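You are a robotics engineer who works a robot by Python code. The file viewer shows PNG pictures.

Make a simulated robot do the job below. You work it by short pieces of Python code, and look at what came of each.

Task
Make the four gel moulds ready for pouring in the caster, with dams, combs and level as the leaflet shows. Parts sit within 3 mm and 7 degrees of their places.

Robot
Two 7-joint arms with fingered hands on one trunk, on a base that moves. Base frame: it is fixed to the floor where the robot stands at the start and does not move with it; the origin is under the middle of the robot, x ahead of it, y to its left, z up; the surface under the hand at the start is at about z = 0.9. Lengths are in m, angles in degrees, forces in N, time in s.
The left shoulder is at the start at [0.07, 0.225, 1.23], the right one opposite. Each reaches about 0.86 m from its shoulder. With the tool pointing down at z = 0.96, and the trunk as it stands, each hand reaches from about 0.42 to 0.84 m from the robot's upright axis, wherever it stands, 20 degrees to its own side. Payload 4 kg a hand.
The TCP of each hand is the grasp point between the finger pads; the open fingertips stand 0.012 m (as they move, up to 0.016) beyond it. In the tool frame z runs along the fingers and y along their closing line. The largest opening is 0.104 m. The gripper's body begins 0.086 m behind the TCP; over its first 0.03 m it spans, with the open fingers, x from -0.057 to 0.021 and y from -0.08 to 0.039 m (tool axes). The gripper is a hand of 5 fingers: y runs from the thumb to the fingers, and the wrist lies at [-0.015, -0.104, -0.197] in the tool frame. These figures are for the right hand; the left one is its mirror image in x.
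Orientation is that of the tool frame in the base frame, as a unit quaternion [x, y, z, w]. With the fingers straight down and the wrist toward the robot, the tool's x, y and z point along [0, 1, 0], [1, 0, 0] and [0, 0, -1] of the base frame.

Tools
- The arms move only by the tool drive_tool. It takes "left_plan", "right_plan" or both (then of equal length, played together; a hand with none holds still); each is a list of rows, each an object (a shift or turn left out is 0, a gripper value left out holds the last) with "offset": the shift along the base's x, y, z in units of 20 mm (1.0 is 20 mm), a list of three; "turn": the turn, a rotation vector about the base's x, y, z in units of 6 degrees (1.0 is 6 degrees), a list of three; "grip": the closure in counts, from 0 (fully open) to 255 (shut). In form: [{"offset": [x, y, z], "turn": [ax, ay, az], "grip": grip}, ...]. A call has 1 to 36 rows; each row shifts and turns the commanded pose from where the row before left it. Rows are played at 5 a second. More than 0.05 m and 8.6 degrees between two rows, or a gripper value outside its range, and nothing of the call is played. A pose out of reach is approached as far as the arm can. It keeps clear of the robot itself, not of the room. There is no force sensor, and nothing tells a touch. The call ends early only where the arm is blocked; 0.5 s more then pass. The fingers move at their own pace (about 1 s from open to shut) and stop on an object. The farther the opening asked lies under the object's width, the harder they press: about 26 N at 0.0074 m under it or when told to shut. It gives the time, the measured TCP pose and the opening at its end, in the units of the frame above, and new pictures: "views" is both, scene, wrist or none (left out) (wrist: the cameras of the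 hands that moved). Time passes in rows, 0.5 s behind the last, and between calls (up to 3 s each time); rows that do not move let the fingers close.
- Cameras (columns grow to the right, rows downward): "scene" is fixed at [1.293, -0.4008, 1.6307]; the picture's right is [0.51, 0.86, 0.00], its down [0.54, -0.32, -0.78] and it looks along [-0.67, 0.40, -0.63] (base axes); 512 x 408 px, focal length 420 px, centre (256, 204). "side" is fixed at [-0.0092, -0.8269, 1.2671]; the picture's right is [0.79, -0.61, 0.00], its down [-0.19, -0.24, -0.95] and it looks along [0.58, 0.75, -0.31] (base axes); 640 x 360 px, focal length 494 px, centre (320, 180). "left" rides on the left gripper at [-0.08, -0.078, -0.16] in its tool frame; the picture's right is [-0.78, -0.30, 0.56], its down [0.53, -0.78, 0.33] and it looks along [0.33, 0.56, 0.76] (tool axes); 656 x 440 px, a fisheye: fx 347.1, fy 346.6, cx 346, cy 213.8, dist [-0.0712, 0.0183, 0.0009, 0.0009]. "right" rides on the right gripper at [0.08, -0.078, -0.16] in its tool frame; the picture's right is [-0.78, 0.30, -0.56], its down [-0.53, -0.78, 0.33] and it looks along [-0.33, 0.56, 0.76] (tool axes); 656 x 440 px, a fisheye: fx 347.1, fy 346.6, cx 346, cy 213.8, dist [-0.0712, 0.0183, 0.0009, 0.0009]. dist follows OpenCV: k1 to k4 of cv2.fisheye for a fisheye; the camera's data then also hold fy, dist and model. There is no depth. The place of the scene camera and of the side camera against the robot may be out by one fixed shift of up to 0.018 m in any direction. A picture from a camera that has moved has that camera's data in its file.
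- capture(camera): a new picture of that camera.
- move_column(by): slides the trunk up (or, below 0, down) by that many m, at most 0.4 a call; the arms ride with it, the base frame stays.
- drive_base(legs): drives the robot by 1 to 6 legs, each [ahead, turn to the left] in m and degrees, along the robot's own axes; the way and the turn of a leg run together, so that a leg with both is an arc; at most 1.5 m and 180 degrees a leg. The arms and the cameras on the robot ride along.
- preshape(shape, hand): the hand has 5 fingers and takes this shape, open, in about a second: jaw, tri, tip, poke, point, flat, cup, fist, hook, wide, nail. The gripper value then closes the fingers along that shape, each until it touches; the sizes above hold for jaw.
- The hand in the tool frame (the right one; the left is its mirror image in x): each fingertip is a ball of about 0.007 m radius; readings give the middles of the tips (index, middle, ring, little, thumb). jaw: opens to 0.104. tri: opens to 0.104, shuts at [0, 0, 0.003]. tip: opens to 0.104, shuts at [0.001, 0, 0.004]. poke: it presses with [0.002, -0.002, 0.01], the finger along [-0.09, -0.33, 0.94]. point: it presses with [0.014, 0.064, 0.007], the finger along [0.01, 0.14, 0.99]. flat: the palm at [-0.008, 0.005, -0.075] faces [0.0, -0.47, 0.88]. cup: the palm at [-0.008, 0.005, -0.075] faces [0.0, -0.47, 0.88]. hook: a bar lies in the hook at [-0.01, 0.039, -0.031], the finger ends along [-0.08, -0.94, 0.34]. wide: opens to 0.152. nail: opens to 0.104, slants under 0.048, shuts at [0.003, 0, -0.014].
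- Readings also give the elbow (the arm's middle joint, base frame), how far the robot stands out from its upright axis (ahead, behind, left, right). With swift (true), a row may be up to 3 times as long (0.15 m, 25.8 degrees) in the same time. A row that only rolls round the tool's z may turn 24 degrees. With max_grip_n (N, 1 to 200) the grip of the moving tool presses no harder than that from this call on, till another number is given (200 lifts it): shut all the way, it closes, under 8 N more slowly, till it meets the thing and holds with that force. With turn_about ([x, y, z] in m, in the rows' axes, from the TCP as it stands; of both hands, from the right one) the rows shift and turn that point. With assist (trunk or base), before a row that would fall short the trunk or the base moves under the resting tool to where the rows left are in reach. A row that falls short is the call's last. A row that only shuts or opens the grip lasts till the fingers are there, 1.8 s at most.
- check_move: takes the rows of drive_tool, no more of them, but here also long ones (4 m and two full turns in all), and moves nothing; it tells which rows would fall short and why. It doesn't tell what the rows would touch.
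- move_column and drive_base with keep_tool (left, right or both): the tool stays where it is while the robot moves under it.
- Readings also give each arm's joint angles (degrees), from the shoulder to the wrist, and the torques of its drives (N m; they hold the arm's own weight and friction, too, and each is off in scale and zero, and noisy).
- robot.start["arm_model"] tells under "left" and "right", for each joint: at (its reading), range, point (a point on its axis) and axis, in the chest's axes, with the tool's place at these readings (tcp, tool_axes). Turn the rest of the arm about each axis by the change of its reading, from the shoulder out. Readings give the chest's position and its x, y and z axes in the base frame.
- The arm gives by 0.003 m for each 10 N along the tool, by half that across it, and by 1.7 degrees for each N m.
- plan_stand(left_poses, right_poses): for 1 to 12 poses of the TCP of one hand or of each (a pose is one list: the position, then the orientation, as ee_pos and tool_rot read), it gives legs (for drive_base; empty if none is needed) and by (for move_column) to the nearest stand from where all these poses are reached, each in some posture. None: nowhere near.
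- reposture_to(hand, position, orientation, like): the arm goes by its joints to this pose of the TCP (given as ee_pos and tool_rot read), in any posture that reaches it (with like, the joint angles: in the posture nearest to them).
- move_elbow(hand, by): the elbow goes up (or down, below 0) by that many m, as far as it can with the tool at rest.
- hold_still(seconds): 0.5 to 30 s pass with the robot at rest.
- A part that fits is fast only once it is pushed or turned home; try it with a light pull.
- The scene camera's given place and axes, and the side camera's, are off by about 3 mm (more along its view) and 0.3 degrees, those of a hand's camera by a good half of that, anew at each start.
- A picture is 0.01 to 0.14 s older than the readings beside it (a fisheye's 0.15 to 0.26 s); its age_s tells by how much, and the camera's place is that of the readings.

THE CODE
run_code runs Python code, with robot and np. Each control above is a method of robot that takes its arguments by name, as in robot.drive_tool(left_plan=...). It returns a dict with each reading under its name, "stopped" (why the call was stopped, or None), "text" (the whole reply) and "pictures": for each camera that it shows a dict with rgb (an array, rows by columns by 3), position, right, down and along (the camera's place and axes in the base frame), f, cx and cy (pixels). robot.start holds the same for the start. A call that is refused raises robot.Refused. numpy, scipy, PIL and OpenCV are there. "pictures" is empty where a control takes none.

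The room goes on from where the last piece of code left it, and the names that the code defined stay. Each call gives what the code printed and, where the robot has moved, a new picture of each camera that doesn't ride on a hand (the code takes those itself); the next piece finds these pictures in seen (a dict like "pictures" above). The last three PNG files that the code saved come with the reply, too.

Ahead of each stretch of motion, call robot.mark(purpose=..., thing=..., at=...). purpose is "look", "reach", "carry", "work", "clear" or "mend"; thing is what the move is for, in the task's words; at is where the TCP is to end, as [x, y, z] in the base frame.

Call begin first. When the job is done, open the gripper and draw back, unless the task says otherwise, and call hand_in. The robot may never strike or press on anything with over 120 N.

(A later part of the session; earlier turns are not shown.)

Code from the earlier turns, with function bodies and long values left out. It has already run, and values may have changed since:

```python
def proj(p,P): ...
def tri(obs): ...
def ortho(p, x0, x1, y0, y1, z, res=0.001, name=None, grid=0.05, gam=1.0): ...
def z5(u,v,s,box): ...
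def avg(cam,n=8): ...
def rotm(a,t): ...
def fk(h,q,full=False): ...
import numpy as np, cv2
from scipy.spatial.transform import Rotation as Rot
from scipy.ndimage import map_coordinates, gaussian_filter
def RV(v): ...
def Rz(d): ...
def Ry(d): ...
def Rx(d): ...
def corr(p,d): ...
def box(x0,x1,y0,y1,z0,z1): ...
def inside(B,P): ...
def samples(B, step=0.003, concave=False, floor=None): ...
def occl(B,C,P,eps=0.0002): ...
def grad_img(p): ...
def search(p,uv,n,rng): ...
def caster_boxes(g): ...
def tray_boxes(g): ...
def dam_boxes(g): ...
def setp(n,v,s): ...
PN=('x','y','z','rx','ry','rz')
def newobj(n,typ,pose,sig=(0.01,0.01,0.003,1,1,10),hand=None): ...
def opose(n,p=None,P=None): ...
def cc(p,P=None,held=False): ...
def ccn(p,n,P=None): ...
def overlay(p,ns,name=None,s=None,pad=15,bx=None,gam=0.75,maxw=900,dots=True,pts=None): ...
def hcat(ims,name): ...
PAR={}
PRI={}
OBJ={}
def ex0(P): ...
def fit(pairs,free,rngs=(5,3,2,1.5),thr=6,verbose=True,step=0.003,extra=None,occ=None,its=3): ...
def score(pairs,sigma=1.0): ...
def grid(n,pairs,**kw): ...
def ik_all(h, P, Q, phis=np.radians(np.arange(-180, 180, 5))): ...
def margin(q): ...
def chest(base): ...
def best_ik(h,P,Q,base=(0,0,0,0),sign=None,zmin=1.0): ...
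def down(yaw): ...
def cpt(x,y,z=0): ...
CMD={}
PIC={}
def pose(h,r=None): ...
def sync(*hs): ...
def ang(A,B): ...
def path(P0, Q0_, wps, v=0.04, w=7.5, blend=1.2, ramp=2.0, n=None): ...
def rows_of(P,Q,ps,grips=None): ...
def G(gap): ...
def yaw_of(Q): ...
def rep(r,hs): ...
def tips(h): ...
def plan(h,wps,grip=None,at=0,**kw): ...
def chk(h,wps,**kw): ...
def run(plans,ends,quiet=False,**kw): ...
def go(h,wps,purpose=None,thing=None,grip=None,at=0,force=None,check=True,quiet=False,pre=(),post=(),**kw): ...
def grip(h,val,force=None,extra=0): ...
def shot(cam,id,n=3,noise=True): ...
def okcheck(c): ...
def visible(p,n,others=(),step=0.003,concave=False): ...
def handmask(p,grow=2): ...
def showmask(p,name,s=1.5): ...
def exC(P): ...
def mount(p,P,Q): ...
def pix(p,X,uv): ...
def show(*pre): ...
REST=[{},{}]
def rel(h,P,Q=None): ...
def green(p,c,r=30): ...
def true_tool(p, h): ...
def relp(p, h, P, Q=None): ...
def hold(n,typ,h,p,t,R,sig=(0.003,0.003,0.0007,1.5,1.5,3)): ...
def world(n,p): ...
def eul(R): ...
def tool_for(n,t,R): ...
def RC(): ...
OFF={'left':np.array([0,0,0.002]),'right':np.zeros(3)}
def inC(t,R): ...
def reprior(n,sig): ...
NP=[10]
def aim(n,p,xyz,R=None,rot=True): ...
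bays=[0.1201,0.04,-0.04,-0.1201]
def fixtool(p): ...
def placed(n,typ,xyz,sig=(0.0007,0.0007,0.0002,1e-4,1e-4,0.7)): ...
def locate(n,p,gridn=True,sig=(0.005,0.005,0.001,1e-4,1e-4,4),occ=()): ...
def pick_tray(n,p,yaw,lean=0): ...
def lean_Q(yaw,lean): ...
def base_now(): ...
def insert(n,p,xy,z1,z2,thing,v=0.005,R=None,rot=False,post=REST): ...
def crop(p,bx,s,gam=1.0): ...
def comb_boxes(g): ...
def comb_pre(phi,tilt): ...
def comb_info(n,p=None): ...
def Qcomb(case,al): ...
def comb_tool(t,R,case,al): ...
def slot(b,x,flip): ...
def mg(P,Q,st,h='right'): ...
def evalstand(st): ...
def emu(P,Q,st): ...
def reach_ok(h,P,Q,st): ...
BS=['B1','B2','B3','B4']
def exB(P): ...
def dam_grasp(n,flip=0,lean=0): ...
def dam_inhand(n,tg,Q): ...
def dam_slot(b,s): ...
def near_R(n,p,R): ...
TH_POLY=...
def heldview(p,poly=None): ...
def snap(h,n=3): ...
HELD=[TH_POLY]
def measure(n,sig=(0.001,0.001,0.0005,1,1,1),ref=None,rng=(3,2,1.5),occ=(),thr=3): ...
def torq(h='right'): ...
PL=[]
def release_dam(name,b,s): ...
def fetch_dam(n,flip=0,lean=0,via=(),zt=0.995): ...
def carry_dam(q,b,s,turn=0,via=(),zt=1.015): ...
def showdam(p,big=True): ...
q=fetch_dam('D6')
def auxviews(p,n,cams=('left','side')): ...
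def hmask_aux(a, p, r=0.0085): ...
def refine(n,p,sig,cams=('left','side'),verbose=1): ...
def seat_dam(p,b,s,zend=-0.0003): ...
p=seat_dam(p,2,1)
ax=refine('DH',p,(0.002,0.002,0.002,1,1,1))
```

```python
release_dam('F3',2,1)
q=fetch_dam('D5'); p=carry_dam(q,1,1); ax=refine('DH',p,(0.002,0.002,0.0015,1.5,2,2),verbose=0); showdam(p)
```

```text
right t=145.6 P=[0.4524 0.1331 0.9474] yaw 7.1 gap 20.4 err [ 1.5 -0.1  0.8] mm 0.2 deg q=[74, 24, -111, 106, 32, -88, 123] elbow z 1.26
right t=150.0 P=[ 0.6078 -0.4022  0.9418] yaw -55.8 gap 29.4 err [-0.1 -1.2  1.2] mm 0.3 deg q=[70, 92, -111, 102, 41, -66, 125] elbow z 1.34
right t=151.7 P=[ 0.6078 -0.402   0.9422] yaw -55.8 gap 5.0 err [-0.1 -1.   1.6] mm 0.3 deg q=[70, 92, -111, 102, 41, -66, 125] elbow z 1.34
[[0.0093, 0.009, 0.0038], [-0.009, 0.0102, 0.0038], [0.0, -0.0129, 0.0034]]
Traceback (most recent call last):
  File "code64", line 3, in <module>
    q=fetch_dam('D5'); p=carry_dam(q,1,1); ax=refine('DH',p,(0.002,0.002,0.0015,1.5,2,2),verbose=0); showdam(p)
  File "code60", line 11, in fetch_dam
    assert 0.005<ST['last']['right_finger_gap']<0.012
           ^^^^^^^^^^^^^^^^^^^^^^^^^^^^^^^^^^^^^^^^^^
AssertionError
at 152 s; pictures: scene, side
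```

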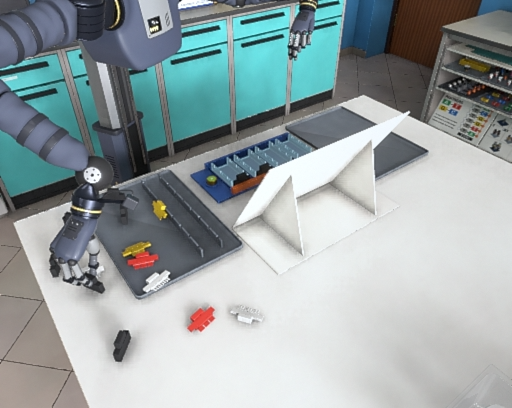

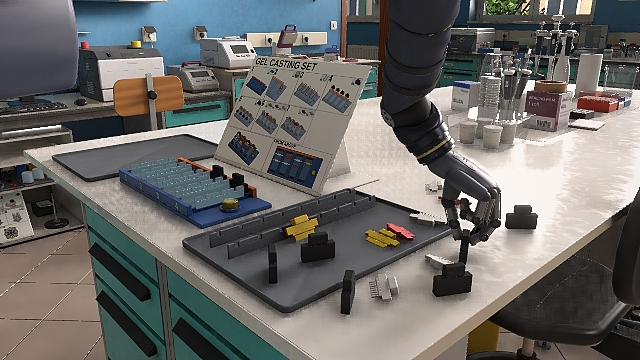

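```python
def inhand_dam(n,tg,Q):
    T=tips('right'); w=0.5*(T[0,1]+T[1,1])-T[4,1]-0.014; assert 0.005<w<0.012,w
    HELD[0]=TH_POLY; dam_inhand(n,tg,Q); q=snap('right'); qh=heldview(q)
    t,R=world('DH',q); dz=t[2]-opose(n)[0][2]; tl=opose('DH')[0]+(np.array([0,0,dz])@Q)*-1
    for k,v in zip('xyz',tl): setp('DH.'+k,v,0.002)
    reprior('DH',(0.003,0.002,0.0008,2,2,4)); grid('DH',[(qh,'DH')],x=np.arange(-4,5)*0.001,y=np.arange(-4,4)*0.001,rz=[-4,-2,0,2])
    fit([(qh,'DH')],['DH.'],rngs=(2.5,2,1.5),thr=3,step=0.002); return q
def fetch_dam(n,flip=0,lean=0,via=(),zt=0.995):
    tg,Q=dam_grasp(n,flip,lean); tgc=tg-OFF['right']; Pc,Qc=CMD['right']
    go('right',[(Pc+[0,0,0.02],None,1.5),((Pc[0],Pc[1],zt),None)]+list(via)+[((tgc[0],tgc[1],zt),Q),(tgc+[0,0,0.025],Q,1.3),(tgc,Q,2)],'reach','dam',grip=G(0.032),at=4,post=[{}])
    grip('right',255,force=8,extra=2); print(tips('right')[[0,1,4]].tolist())
    return inhand_dam(n,tg,Q)
q=inhand_dam('D5',*dam_grasp('D5')); overlay(heldview(q),['DH'],'b.png',bx=(250,220,380,340),maxw=400,gam=0.55)
p=carry_dam(q,1,1); ax=refine('DH',p,(0.002,0.002,0.0015,1.5,2,2),verbose=0); showdam(p)
```

```text
R41/DH n101 m0.16
DH.x=0.9(0.3) DH.y=-2.4(0.3) DH.z=38.9(0.8) DH.rx=0.5(0.6) DH.ry=1.8(0.5) DH.rz=-0.6(0.6)
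right t=156.7 P=[0.4468 0.2148 0.9807] yaw 5.8 gap 4.9 err [ 1.2  1.2 -0.4] mm 0.3 deg q=[74, 13, -102, 93, 38, -93, 116] elbow z 1.26
R42 in C [64.6 40.6 31.7] [ 0.11 -1.18  1.6 ] | in hand [ 1.1 -2.5 38.9] [0.5, 0.9, 0.7] | pic [1.1, -0.9, 0.1, 0.8, 1.1, -1.3]
refined in C [64.6 40.7 31.9] [ 0.26 -1.43  2.09]
at 157 s; pictures: scene, side, b.png, a.png
```

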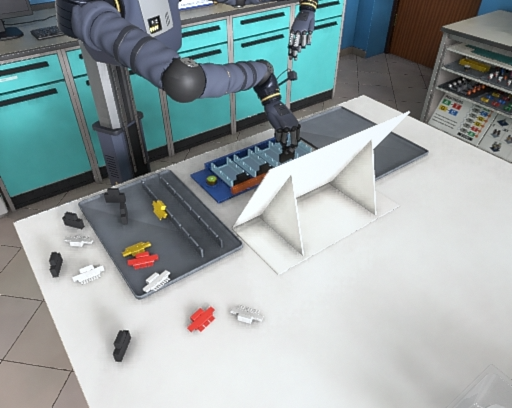

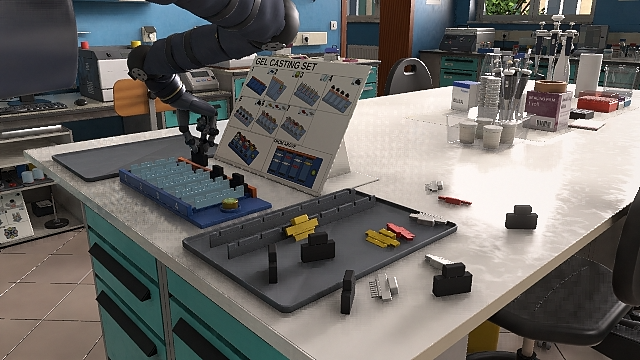

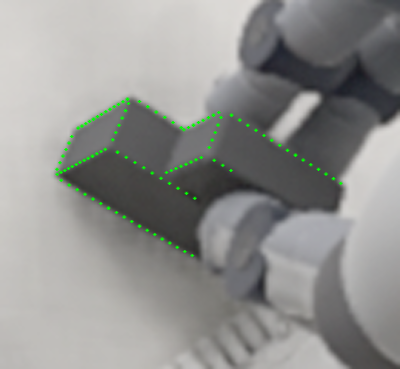

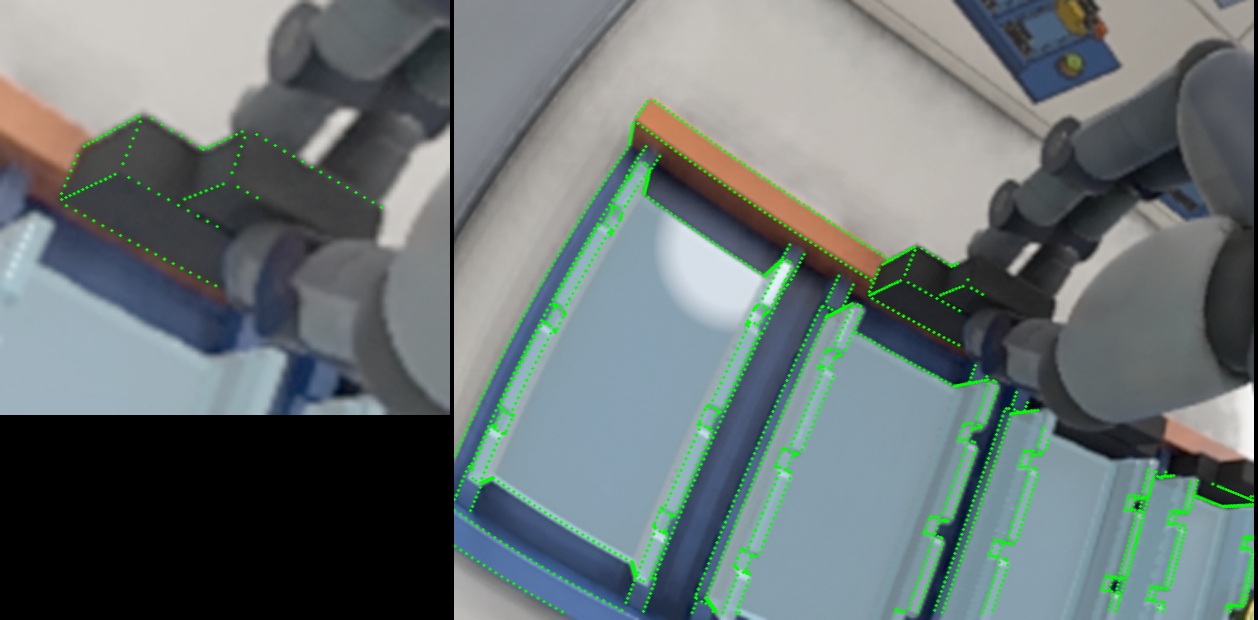

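```python
p=seat_dam(p,1,1,zend=0.0004)
hcat([overlay(p['held'],['DH'],bx=(250,220,380,340),maxw=450,gam=0.55)],'a.png')
```

```text
right t=159.4 P=[0.4439 0.2135 0.9517] yaw 3.6 gap 4.3 err [0.1 0.9 2.2] mm 0.3 deg q=[72, 12, -103, 89, 38, -90, 117] elbow z 1.24
torques [15.14 -1.23  5.48  0.72 -0.47 -0.35 -0.07]
R45 in C [61.7 40.7  2.1] [ 0.44  0.34 -0.38] | in hand [ 1.7 -2.3 38.5] [0.7, 0.7, 0.9] | pic [-0.1, -0.1, 0.0, -0.5, 1.5, -1.0]
at 159 s; pictures: scene, side, a.png
```

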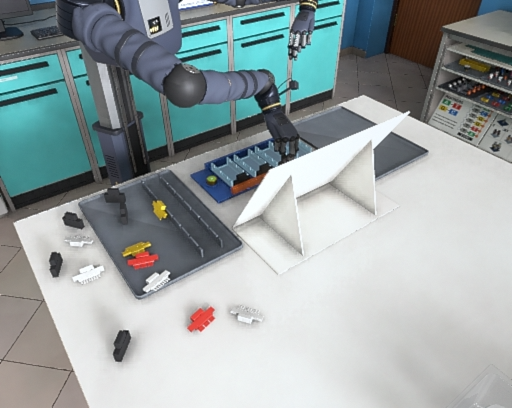

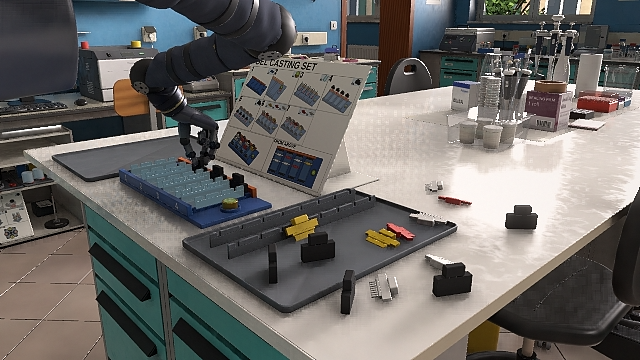

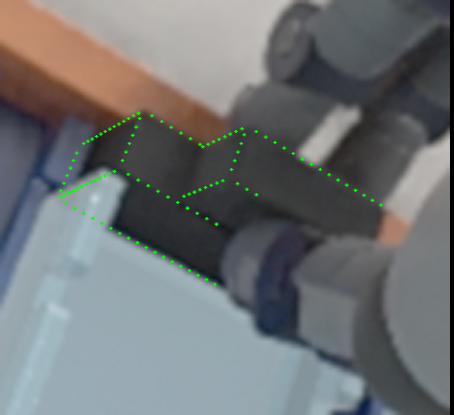

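```python
ax=refine('DH',p,(0.002,0.002,0.002,1,1,1),verbose=0)
def check_placed(ns,cams=('left','side'),extra=()):
    V=[]
    for c in cams:
        if c in('left','right'): a=snap(c,2)
        else:
            NP[0]+=1; a=shot(c,'A%d'%NP[0],2)
            for i in range(6): setp('pic.%s.%d'%(a['id'],i),0,0.0003 if i<3 else 0.0005)
        fit([(a,r) for r in ['C']+BS],['pic.%s.'%a['id']],rngs=(3,2,1.5),occ=PL,verbose=0,its=2); V.append(a)
    for n in ns:
        keep={k:(PAR[n+'.'+k],PRI[n+'.'+k]) for k in PN}
        reprior(n,(0.001,0.001,0.003,2,2,2)); fit([(a,n) for a in V],[n+'.'],rngs=(2.5,1.5,1.2),thr=3,step=0.002,occ=['C']+BS+PL,verbose=0); print(n,*inC(*opose(n)))
    return V
z=inC(*world('DH',p))[0][2]; assert z<2.5
release_dam('F2',1,1)
q=fetch_dam('D4'); V=check_placed(PL)
p=carry_dam(q,0,1,via=[((0.46,-0.15,1.015),down(30))]); ax=refine('DH',p,(0.002,0.002,0.0015,1.5,2,2),verbose=0); showdam(p)
```

```text
refined in C [61.7 40.8  2. ] [ 0.62  0.33 -0.45]
right t=160.9 P=[0.4458 0.2137 0.949 ] yaw 3.6 gap 21.1 err [ 2.   1.1 -0.5] mm 0.3 deg q=[71, 12, -103, 89, 37, -90, 117] elbow z 1.24
right t=166.3 P=[ 0.5089 -0.4552  0.9416] yaw 67.5 gap 33.0 err [1.4 1.1 1. ] mm 0.2 deg q=[96, 116, -132, 82, 140, -49, -99] elbow z 1.32
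right t=168.2 P=[ 0.5086 -0.4555  0.9415] yaw 67.5 gap 8.7 err [1.1 0.8 0.9] mm 0.3 deg q=[96, 117, -131, 82, 140, -49, -99] elbow z 1.32
[[0.0098, 0.0078, 0.0041], [-0.0098, 0.0104, 0.0026], [-0.0005, -0.013, 0.0023]]
R48/DH n92 m0.20
DH.x=2.2(0.3) DH.y=-2.4(0.3) DH.z=39.7(0.8) DH.rx=-0.2(0.8) DH.ry=0.1(0.5) DH.rz=6.5(0.7)
F4 [  61.9 -119.6    1.3] [-0.18 -0.45  0.68]
F3 [ 62.2 -40.    1.4] [0.05 0.23 0.08]
F2 [61.9 40.3  1.4] [ 0.17 -0.27 -0.31]
right t=174.2 P=[0.4415 0.2901 0.9807] yaw -1.1 gap 7.0 err [ 1.8 -1.3 -1.2] mm 0.3 deg q=[75, -2, -101, 70, 44, -90, 115] elbow z 1.26
R51 in C [ 65.5 119.6  30.8] [ 0.74 -0.4   0.76] | in hand [ 3.  -2.8 39.8] [0.5, -0.3, 6.9] | pic [0.2, -0.2, 0.3, 0.6, 0.5, -1.5]
refined in C [ 65.4 119.9  30.8] [ 1.32 -0.28  0.84]
at 174 s; pictures: scene, side, a.png
```

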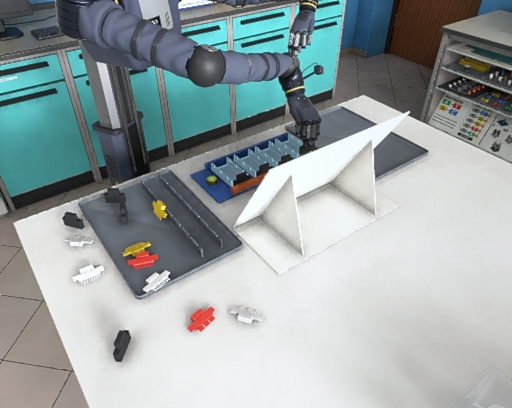

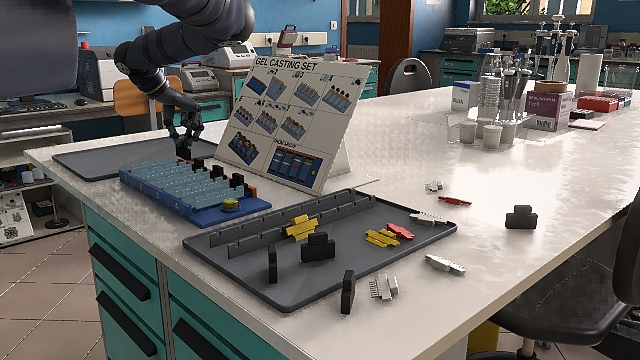

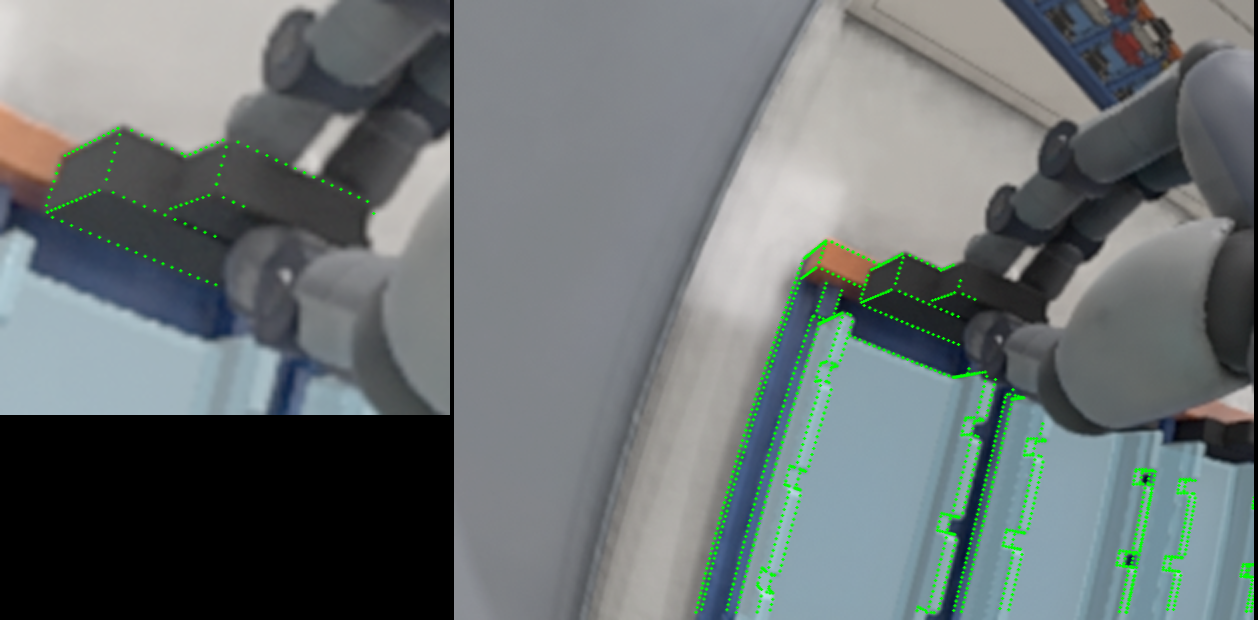

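```python
p=seat_dam(p,0,1,zend=0.0006); ax=refine('DH',p,(0.002,0.002,0.002,1,1,1),verbose=0)
hcat([overlay(p['held'],['DH'],bx=(250,220,380,340),maxw=450,gam=0.55)],'a.png')
st=base_now()
for ln in (-15,-20,-25): print('D7',ln,best_ik('right',*dam_grasp('D7',0,ln),st,sign=-1)[:2],[(yw,[best_ik('right',cpt(-0.062,bays[i],0.039),down(yw)@Ry(ln),st,sign=-1)[0] for i in range(4)]) for yw in (5,185)])
print([best_ik('right',cpt(-0.062,bays[i],0.039),down(185),st,sign=-1)[:2] for i in range(4)])
```

```text
right t=177.0 P=[0.4378 0.2925 0.9521] yaw -2.1 gap 6.1 err [1.9 0.3 0.3] mm 0.4 deg q=[66, -4, -93, 65, 34, -92, 110] elbow z 1.22
torques [15.97 -5.13  5.14  0.72 -0.73 -0.22 -0.07]
R54 in C [ 62.1 120.2   2. ] [ 0.16 -0.12 -0.19] | in hand [ 3.1 -2.9 39.5] [1.1, -0.2, 6.9] | pic [1.5, -1.5, 0.2, 1.4, 1.1, -1.8]
refined in C [ 62.6 120.2   3.4] [ 0.17 -0.22 -0.03]
D7 -15 (42, array([  63.,   32.,  104.,   44.,  -32.,  -72., -116.])) [(5, [6, 14, 19, 17]), (185, [26, 41, 48, 37])]
D7 -20 (49, array([ 22.,  40.,  39.,  51.,  45., -66., -81.])) [(5, [2, 12, 17, 16]), (185, [29, 44, 46, 35])]
D7 -25 (55, array([ 15.,  41.,  34.,  57.,  50., -59., -78.])) [(5, [-2, 9, 15, 16]), (185, [32, 47, 44, 34])]
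[(14, array([  68.,   -9.,  -91.,   41.,  110.,  -83., -105.])), (32, array([ 66.,   9., -90.,  69., 107., -80., -96.])), (43, array([ 71.,  23., -99.,  87., 111., -72., -94.])), (43, array([  72.,   36., -103.,  101.,  110.,  -69.,  -95.]))]
at 177 s; pictures: scene, side, a.png
```

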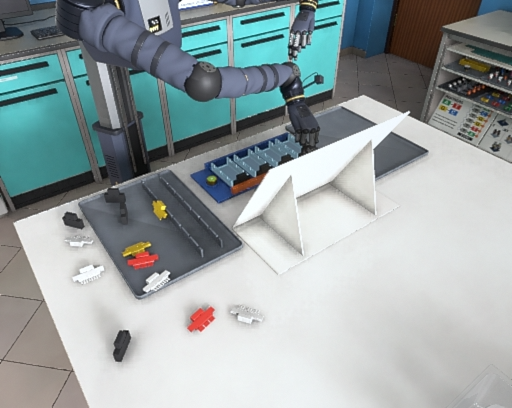

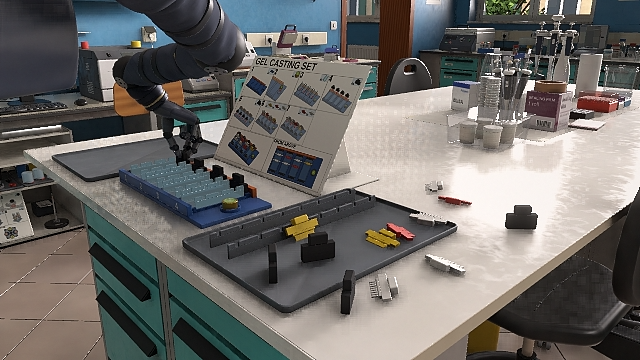

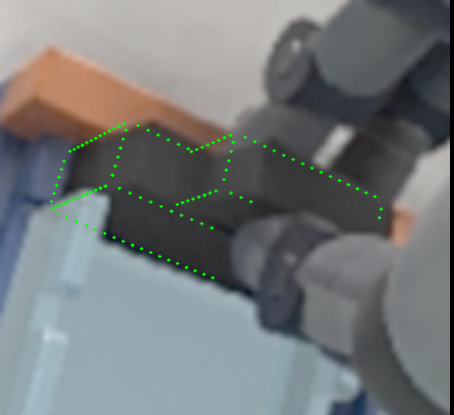

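```python
print(tips('right')[[0,1,4]].tolist())
save={k:PAR['DH.'+k] for k in PN}
reprior('DH',(0.004,0.003,0.006,8,4,4)); print(grid('DH',[(p['held'],'DH')]+[(a,'DH') for a in ax],x=np.arange(-4,5)*0.0015,y=np.arange(-1,2)*0.0015,z=np.arange(-6,1)*0.002,rx=[-10,-5,0,5,10]))
fit([(p['held'],'DH')]+[(a,'DH') for a in ax],['DH.'],rngs=(2.5,2,1.5),thr=3,step=0.002,occ=['C']+BS+PL); print(inC(*world('DH',p)))
hcat([overlay(p['held'],['DH'],bx=(250,220,380,340),maxw=450,gam=0.55)]+[overlay(a,['DH','F2'],maxw=500,pad=10,gam=0.6) for a in ax],'a.png')
hcat([overlay(p['held'],['DH'],bx=(250,220,380,340),maxw=450,gam=0.55,dots=False)]+[overlay(a,['DH','F2'],maxw=500,pad=10,gam=0.6,dots=False) for a in ax],'b.png')
```

```text
[[0.0087, 0.005, 0.0039], [-0.0089, 0.0081, 0.0035], [-0.0009, -0.0116, 0.0009]]
(np.float64(5.3966983130793285), (np.float64(0.0), np.float64(0.0), np.float64(-0.002), 5))
R54/DH n76 m0.30 L55/DH n40 m0.28 A56/DH n47 m0.31
DH.x=4.3(0.8) DH.y=-4.0(0.5) DH.z=36.1(1.0) DH.rx=8.3(1.3) DH.ry=1.7(0.7) DH.rz=5.4(1.2)
(array([ 61.1, 121.6,   5.4]), array([ 7.34,  1.7 , -1.75]))
at 177 s; pictures: a.png, b.png
```

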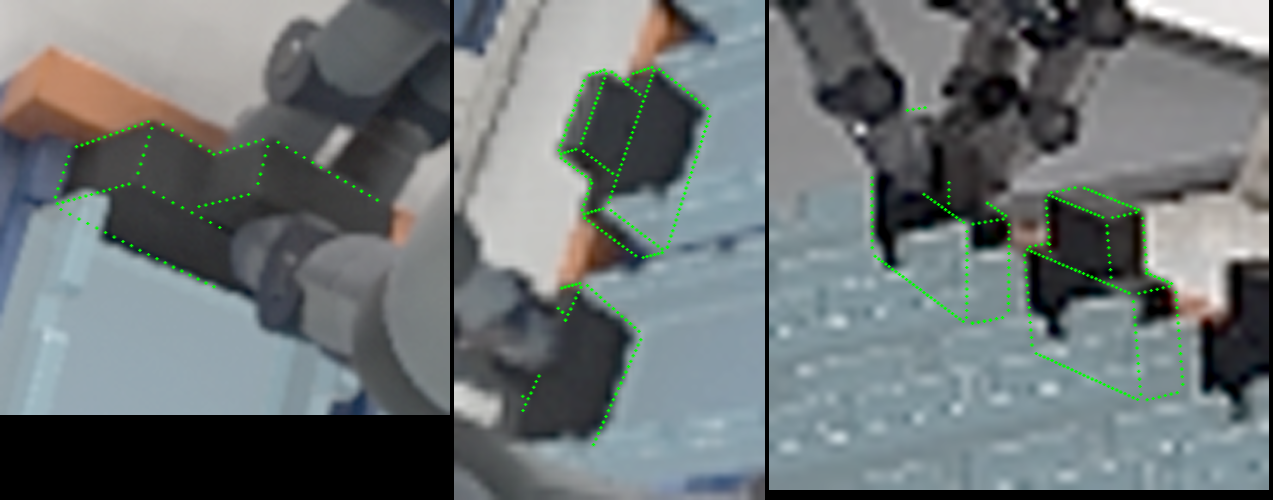

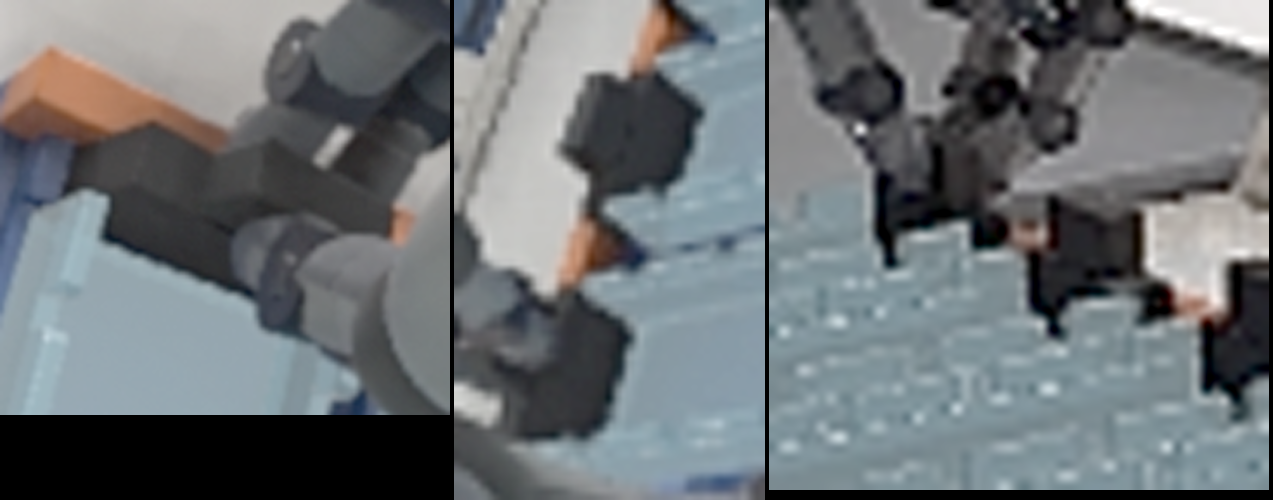

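```python
t,Rw=world('DH',p); e=eul(RC().T@Rw)
a=aim('DH',p,(0.0617,bays[0]-0.0003,0.0135),Rw@Rx(-e[0]))
go('right',[a],'mend','dam',v=0.004,w=2.5,post=REST)
p=measure('DH',sig=(0.002,0.002,0.002,3,2,2),occ=PL); ax=refine('DH',p,(0.002,0.002,0.002,2,1,1))
hcat([overlay(p['held'],['DH'],bx=(250,220,380,340),maxw=450,gam=0.55)]+[overlay(a,['DH','F2'],maxw=500,pad=10,gam=0.6) for a in ax],'a.png')
overlay(p,['C','DH']+BS,'b.png',bx=(245,235,345,315),maxw=800,gam=0.5);
```

```text
right t=178.5 P=[0.4377 0.2936 0.9601] yaw -1.6 gap 6.1 err [ 1.3 -1.5 -0. ] mm 0.4 deg q=[67, -9, -93, 57, 36, -96, 103] elbow z 1.22
R57 in C [ 60.8 118.8  13.3] [-0.6   1.46 -0.36] | in hand [ 3.8 -4.1 35.9] [7.7, 1.3, 6.8] | pic [0.7, 0.2, -0.1, 0.3, -0.1, -1.1]
R57/DH n75 m0.20 L58/DH n28 m0.18 A59/DH n58 m0.28
DH.x=3.8(0.6) DH.y=-4.0(0.6) DH.z=36.0(0.9) DH.rx=7.8(1.0) DH.ry=1.1(0.8) DH.rz=7.0(0.8)
refined in C [ 60.9 118.8  13.1] [-0.5   1.35 -0.11]
at 179 s; pictures: scene, side, a.png, b.png
```

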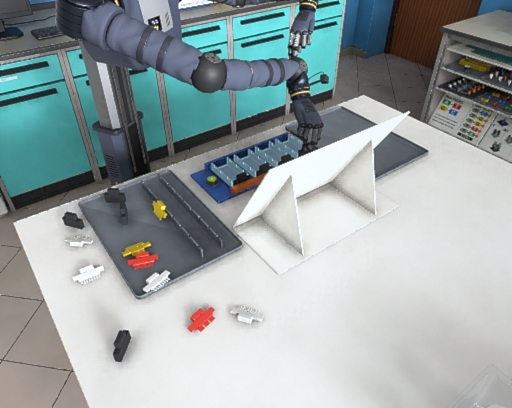

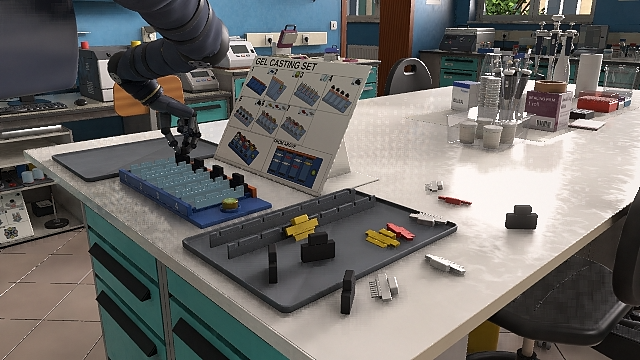

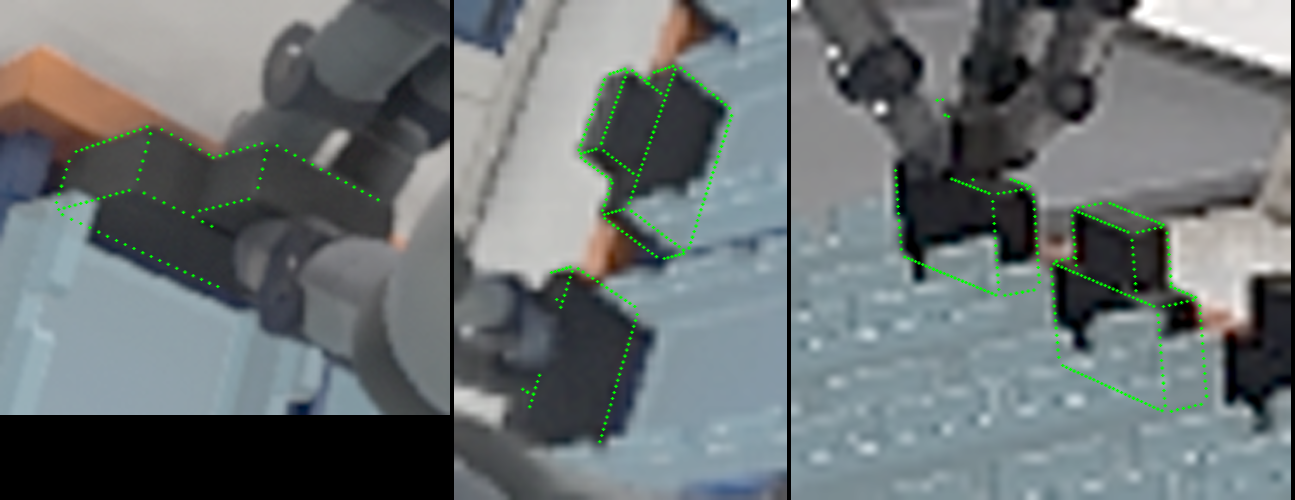

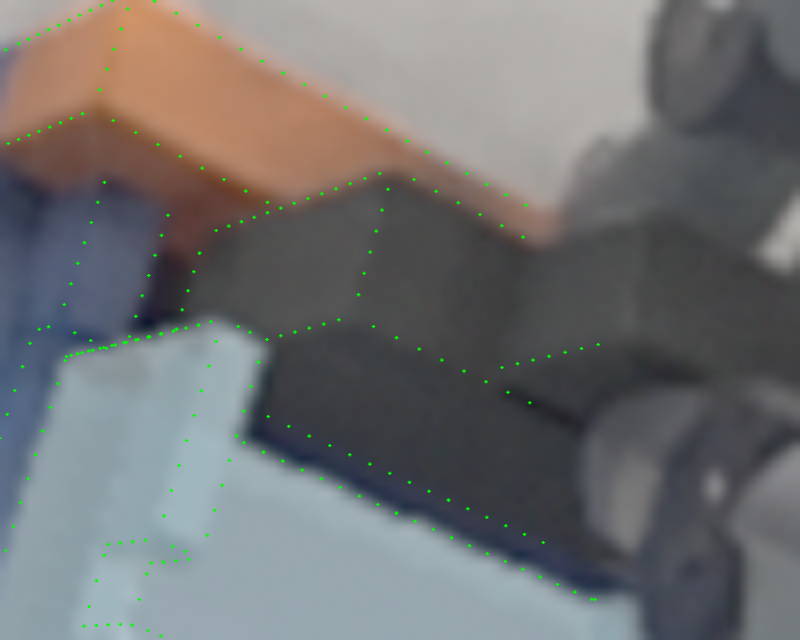

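```python
insert('DH',p,(0.0617,bays[0]-0.0003),0.0125,0.0007,'dam',v=0.003); print(torq())
p=measure('DH',sig=(0.002,0.002,0.003,3,2,2),occ=PL); ax=refine('DH',p,(0.002,0.002,0.002,2,1,1),verbose=0)
hcat([overlay(p['held'],['DH'],bx=(250,220,380,340),maxw=450,gam=0.55)]+[overlay(a,['DH','F2'],maxw=500,pad=10,gam=0.6) for a in ax],'a.png')
```

```text
right t=180.6 P=[0.4371 0.2968 0.9506] yaw -1.7 gap 6.5 err [0.  0.6 2.9] mm 0.4 deg q=[66, -10, -93, 55, 35, -94, 103] elbow z 1.22
[13.11 -2.15  3.45 -0.26 -0.37 -0.88 -0.23]
R60 in C [ 60.6 123.9   4.6] [-1.28  0.39  1.42] | in hand [ 4.5 -3.4 36.1] [6.6, 0.1, 8.2] | pic [-0.1, -1.0, -0.3, 1.5, -1.0, -1.4]
refined in C [ 60.7 124.    4.6] [-1.41  0.28  1.54]
at 181 s; pictures: scene, side, a.png
```

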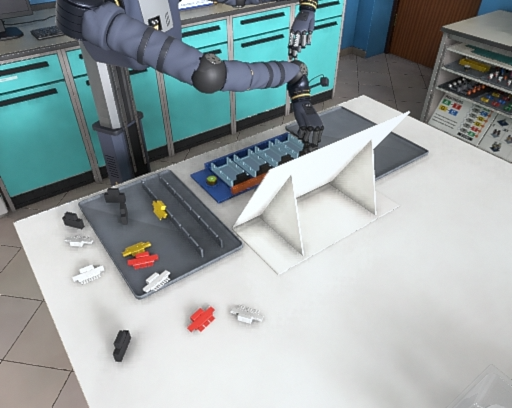

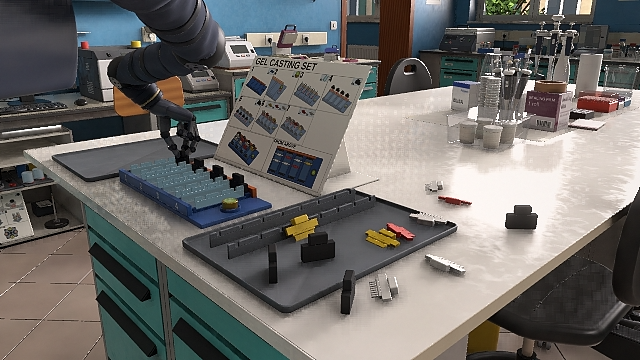

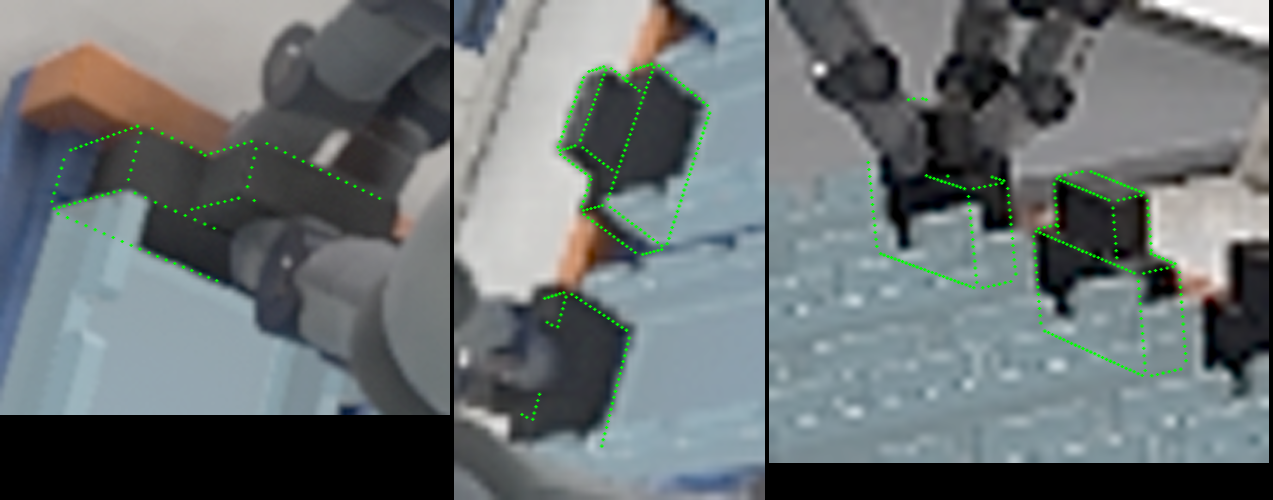

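```python
def score_occ(pairs,occ,sigma=1.0):
    s=0;n=0
    for p,o in pairs:
        bi,F,uv,nn,spx=visible(p,o,occ,0.003)
        if len(bi)==0: continue
        g=grad_img(p); a=uv+nn*sigma; b=uv-nn*sigma
        d=np.stack([map_coordinates(g[...,c],[a[:,1],a[:,0]],order=1)-map_coordinates(g[...,c],[b[:,1],b[:,0]],order=1) for c in range(3)],-1)
        w=np.clip(spx,0,8); s+=(np.sqrt(np.linalg.norm(d,axis=1))*w).sum(); n+=w.sum()
    return s/max(n,1e-6)
def setworld(n,p,t,R):
    P,Q=true_tool(p,OBJ[n]['hand']); tl=(t-P)@Q; e=Rot.from_matrix(OBJ[n]['pre'].T@Q.T@R).as_euler('xyz',degrees=True)
    for k,v in zip(PN,list(tl)+list(e)): PAR[n+'.'+k]=float(v)
prs=[(p['held'],'DH')]+[(a,'DH') for a in ax]; res=[]
for roll in range(-16,5,2):
    for y in np.arange(0.116,0.1255,0.001):
        for z in np.arange(0.001,0.0085,0.0015):
            setworld('DH',p,cpt(0.0618,y,z),RC()@Rx(roll)); res.append((score_occ(prs,['B1']),roll,y,z))
res.sort(reverse=True); print(np.round(res[:6],4))
_,roll,y,z=res[0]; setworld('DH',p,cpt(0.0618,y,z),RC()@Rx(roll)); reprior('DH',(0.002,0.001,0.002,3,1,1))
fit(prs,['DH.'],rngs=(1.5,1.5),thr=3,step=0.002,occ=['C']+BS+PL); print(inC(*world('DH',p)))
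hcat([overlay(p['held'],['DH','C','B1'],bx=(245,235,375,325),maxw=750,gam=0.5),overlay(p['held'],['DH'],bx=(245,235,375,325),maxw=750,gam=0.5,dots=False)],'a.png')
hcat([overlay(a,['DH','F2'],maxw=380,pad=10,gam=0.6,dots=d) for a in ax for d in (True,False)],'b.png')
```

```text
[[  5.0697 -12.       0.116    0.0055]
 [  4.9716 -10.       0.117    0.0055]
 [  4.9156  -8.       0.118    0.004 ]
 [  4.8973 -12.       0.117    0.0055]
 [  4.88     0.       0.116    0.004 ]
 [  4.8717 -12.       0.118    0.0055]]
R60/DH n58 m0.31 L61/DH n39 m0.69 A62/DH n24 m0.59
DH.x=-2.6(0.6) DH.y=-2.0(0.5) DH.z=36.4(1.0) DH.rx=-3.3(1.1) DH.ry=0.3(0.6) DH.rz=6.5(0.8)
(array([ 61.2, 116.7,   5.3]), array([-11.23,   0.35,  -0.3 ]))
at 181 s; pictures: a.png, b.png
```

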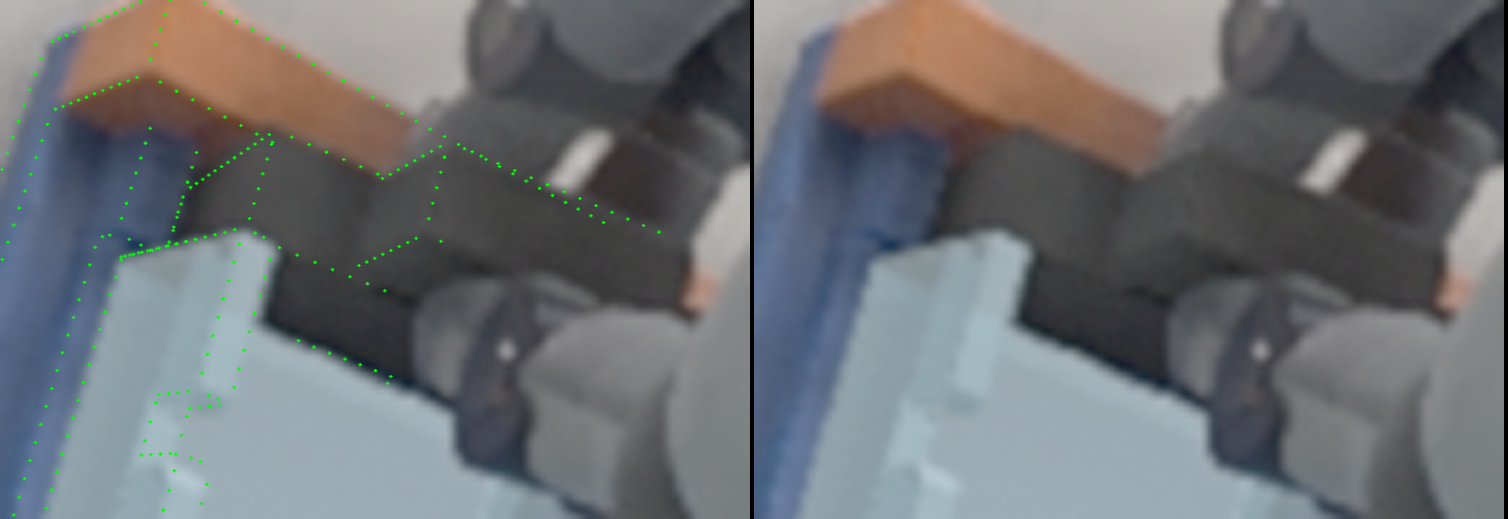

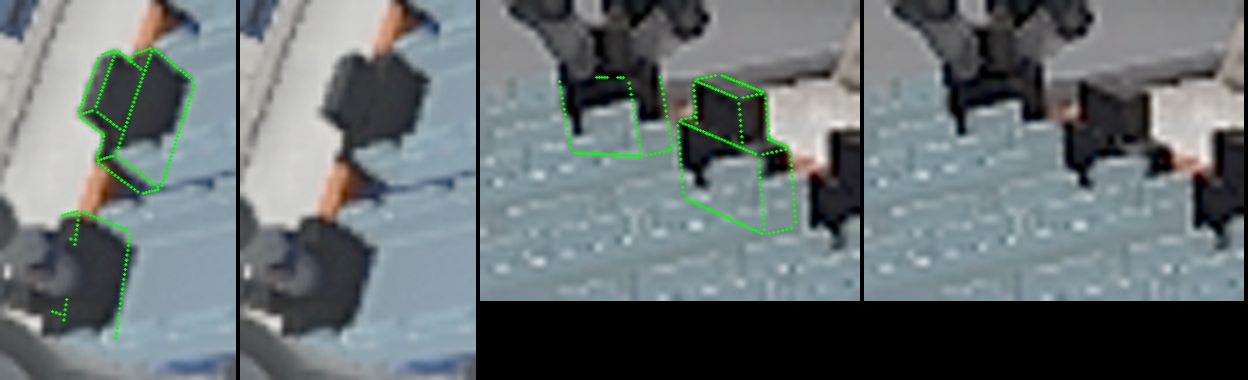

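```python
offP=true_tool(PIC['R57'],'right')[0]-a[0] if isinstance(a,tuple) else None
print(offP)
```

```text
[ 0.00396569 -0.00139194  0.00012074]
at 181 s; pictures: none, as the robot has not moved
```

```python
offQ=true_tool(PIC['R57'],'right')[1]@a[1].T
print(true_tool(p,'right')[0]-CMD['right'][0], ang(true_tool(p,'right')[1],offQ@CMD['right'][1]))
Pt,Qt=tool_for('DH',cpt(0.0617,0.1198,0.009),RC()@Rx(-5)); cmd=(Pt-offP,Rot.from_matrix(offQ.T@Qt).as_matrix()); print(cmd[0]-CMD['right'][0],ang(cmd[1],CMD['right'][1]))
go('right',[cmd],'mend','dam',v=0.003,w=2,post=REST); print(torq())
def measure_search(b,s,rolls,ys,zs):
    p=snap('right'); p['held']=heldview(p,HELD[0])
    fit([(p,r) for r in ['C']+BS],['pic.%s.'%p['id']],rngs=(4,3,2,1.5),occ=['DH']+PL,verbose=0)
    ax=[hmask_aux(a_,p) for a_ in auxviews(p,'DH')]; prs=[(p['held'],'DH')]+[(a_,'DH') for a_ in ax]; res=[]; R0_=near_R('DH',p,RC())
    for roll in rolls:
        for y in ys:
            for z in zs:
                setworld('DH',p,cpt(s*0.0618,bays[b]+y,z),RC()@Rx(roll)@RC().T@R0_); res.append((score_occ(prs,[BS[b]]),roll,y,z))
    res.sort(reverse=True); _,roll,y,z=res[0]; setworld('DH',p,cpt(s*0.0618,bays[b]+y,z),RC()@Rx(roll)@RC().T@R0_); reprior('DH',(0.002,0.001,0.002,3,1,1))
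    fit(prs,['DH.'],rngs=(1.5,1.5),thr=3,step=0.002,occ=['C']+BS+PL); print(inC(*world('DH',p)))
    hcat([overlay(p['held'],['DH','C',BS[b]],bx=(245,235,375,325),maxw=650,gam=0.5)]+[overlay(a_,['DH'],maxw=380,pad=10,gam=0.6) for a_ in ax],'a.png'); return p
p=measure_search(0,1,range(-10,3,2),np.arange(-3,4)*0.001,np.arange(0.006,0.0125,0.0015))
```

```text
[0.00186696 0.00172021 0.00419435] 0.4518759105089461
[-0.00180646  0.00231832  0.00841446] 6.66819455834542
right t=182.3 P=[0.4365 0.2978 0.957 ] yaw -1.5 gap 6.0 err [ 1.2 -0.7  0.9] mm 0.3 deg q=[66, -5, -92, 63, 33, -93, 108] elbow z 1.21
[15.91 -4.39  6.15  1.56 -0.85  0.   -0.09]
R63/DH n72 m0.38 L64/DH n36 m0.31 A65/DH n42 m0.20
DH.x=-2.3(0.8) DH.y=-2.0(0.6) DH.z=36.5(1.1) DH.rx=-3.4(1.4) DH.ry=-0.1(0.7) DH.rz=6.8(0.7)
(array([ 61.5, 120.6,   9.1]), array([-5.14, -0.09,  0.18]))
at 182 s; pictures: scene, side, a.png
```

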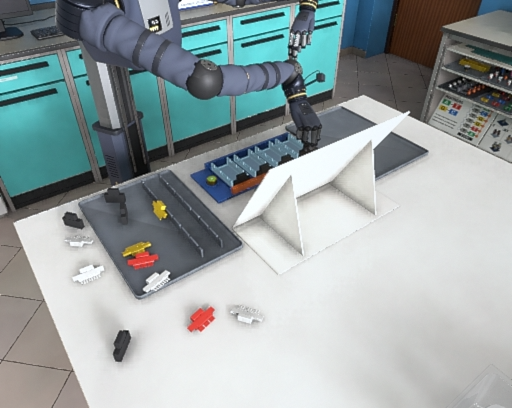

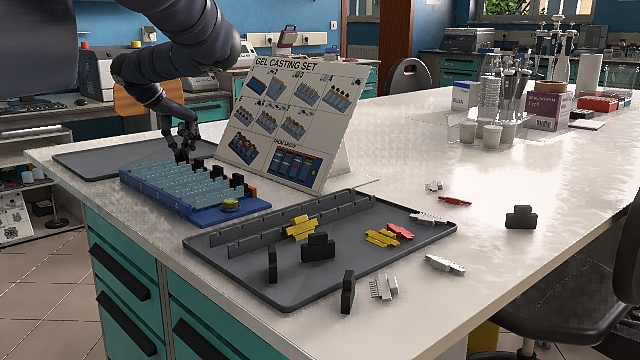

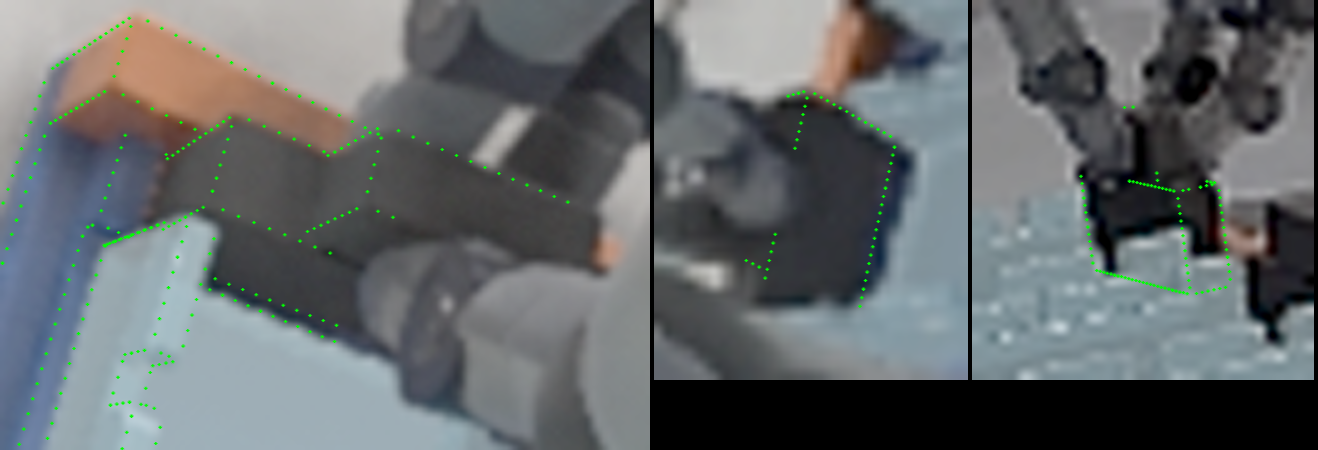

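```python
W=[(0.1209,0.0088,-3.5),(0.1210,0.008,-2),(0.1210,0.0068,-0.7),(0.1208,0.005,0),(0.1205,0.003,0),(0.1203,0.0015,0),(0.1203,0.0006,0)]
ps=[aim('DH',p,(0.0617,y,z),RC()@Rx(r)) for y,z,r in W]
robot.mark(purpose='mend',thing='dam',at=[round(float(x),4) for x in ps[-1][0]])
run({'right':rows_of(*CMD['right'],ps)+REST},{'right':ps[-1]}); print(torq())
p=measure_search(0,1,range(-12,13,3),np.arange(-3,4)*0.001,np.arange(0.001,0.008,0.0015))
```

```text
right t=184.2 P=[0.4355 0.2942 0.9477] yaw -1.5 gap 5.9 err [-0.4 -0.7 -0.1] mm 0.3 deg q=[65, -1, -93, 69, 32, -90, 113] elbow z 1.21
[16.09 -3.37  5.7   1.22 -0.96 -0.28 -0.07]
R66/DH n60 m0.52 L67/DH n33 m0.36 A68/DH n27 m0.66
DH.x=-3.0(1.0) DH.y=-2.2(0.4) DH.z=34.0(0.9) DH.rx=-6.4(1.7) DH.ry=0.1(0.6) DH.rz=6.8(0.8)
(array([ 61.2, 119.7,   3.9]), array([-3.17, -0.12,  0.25]))
at 184 s; pictures: scene, side, a.png
```

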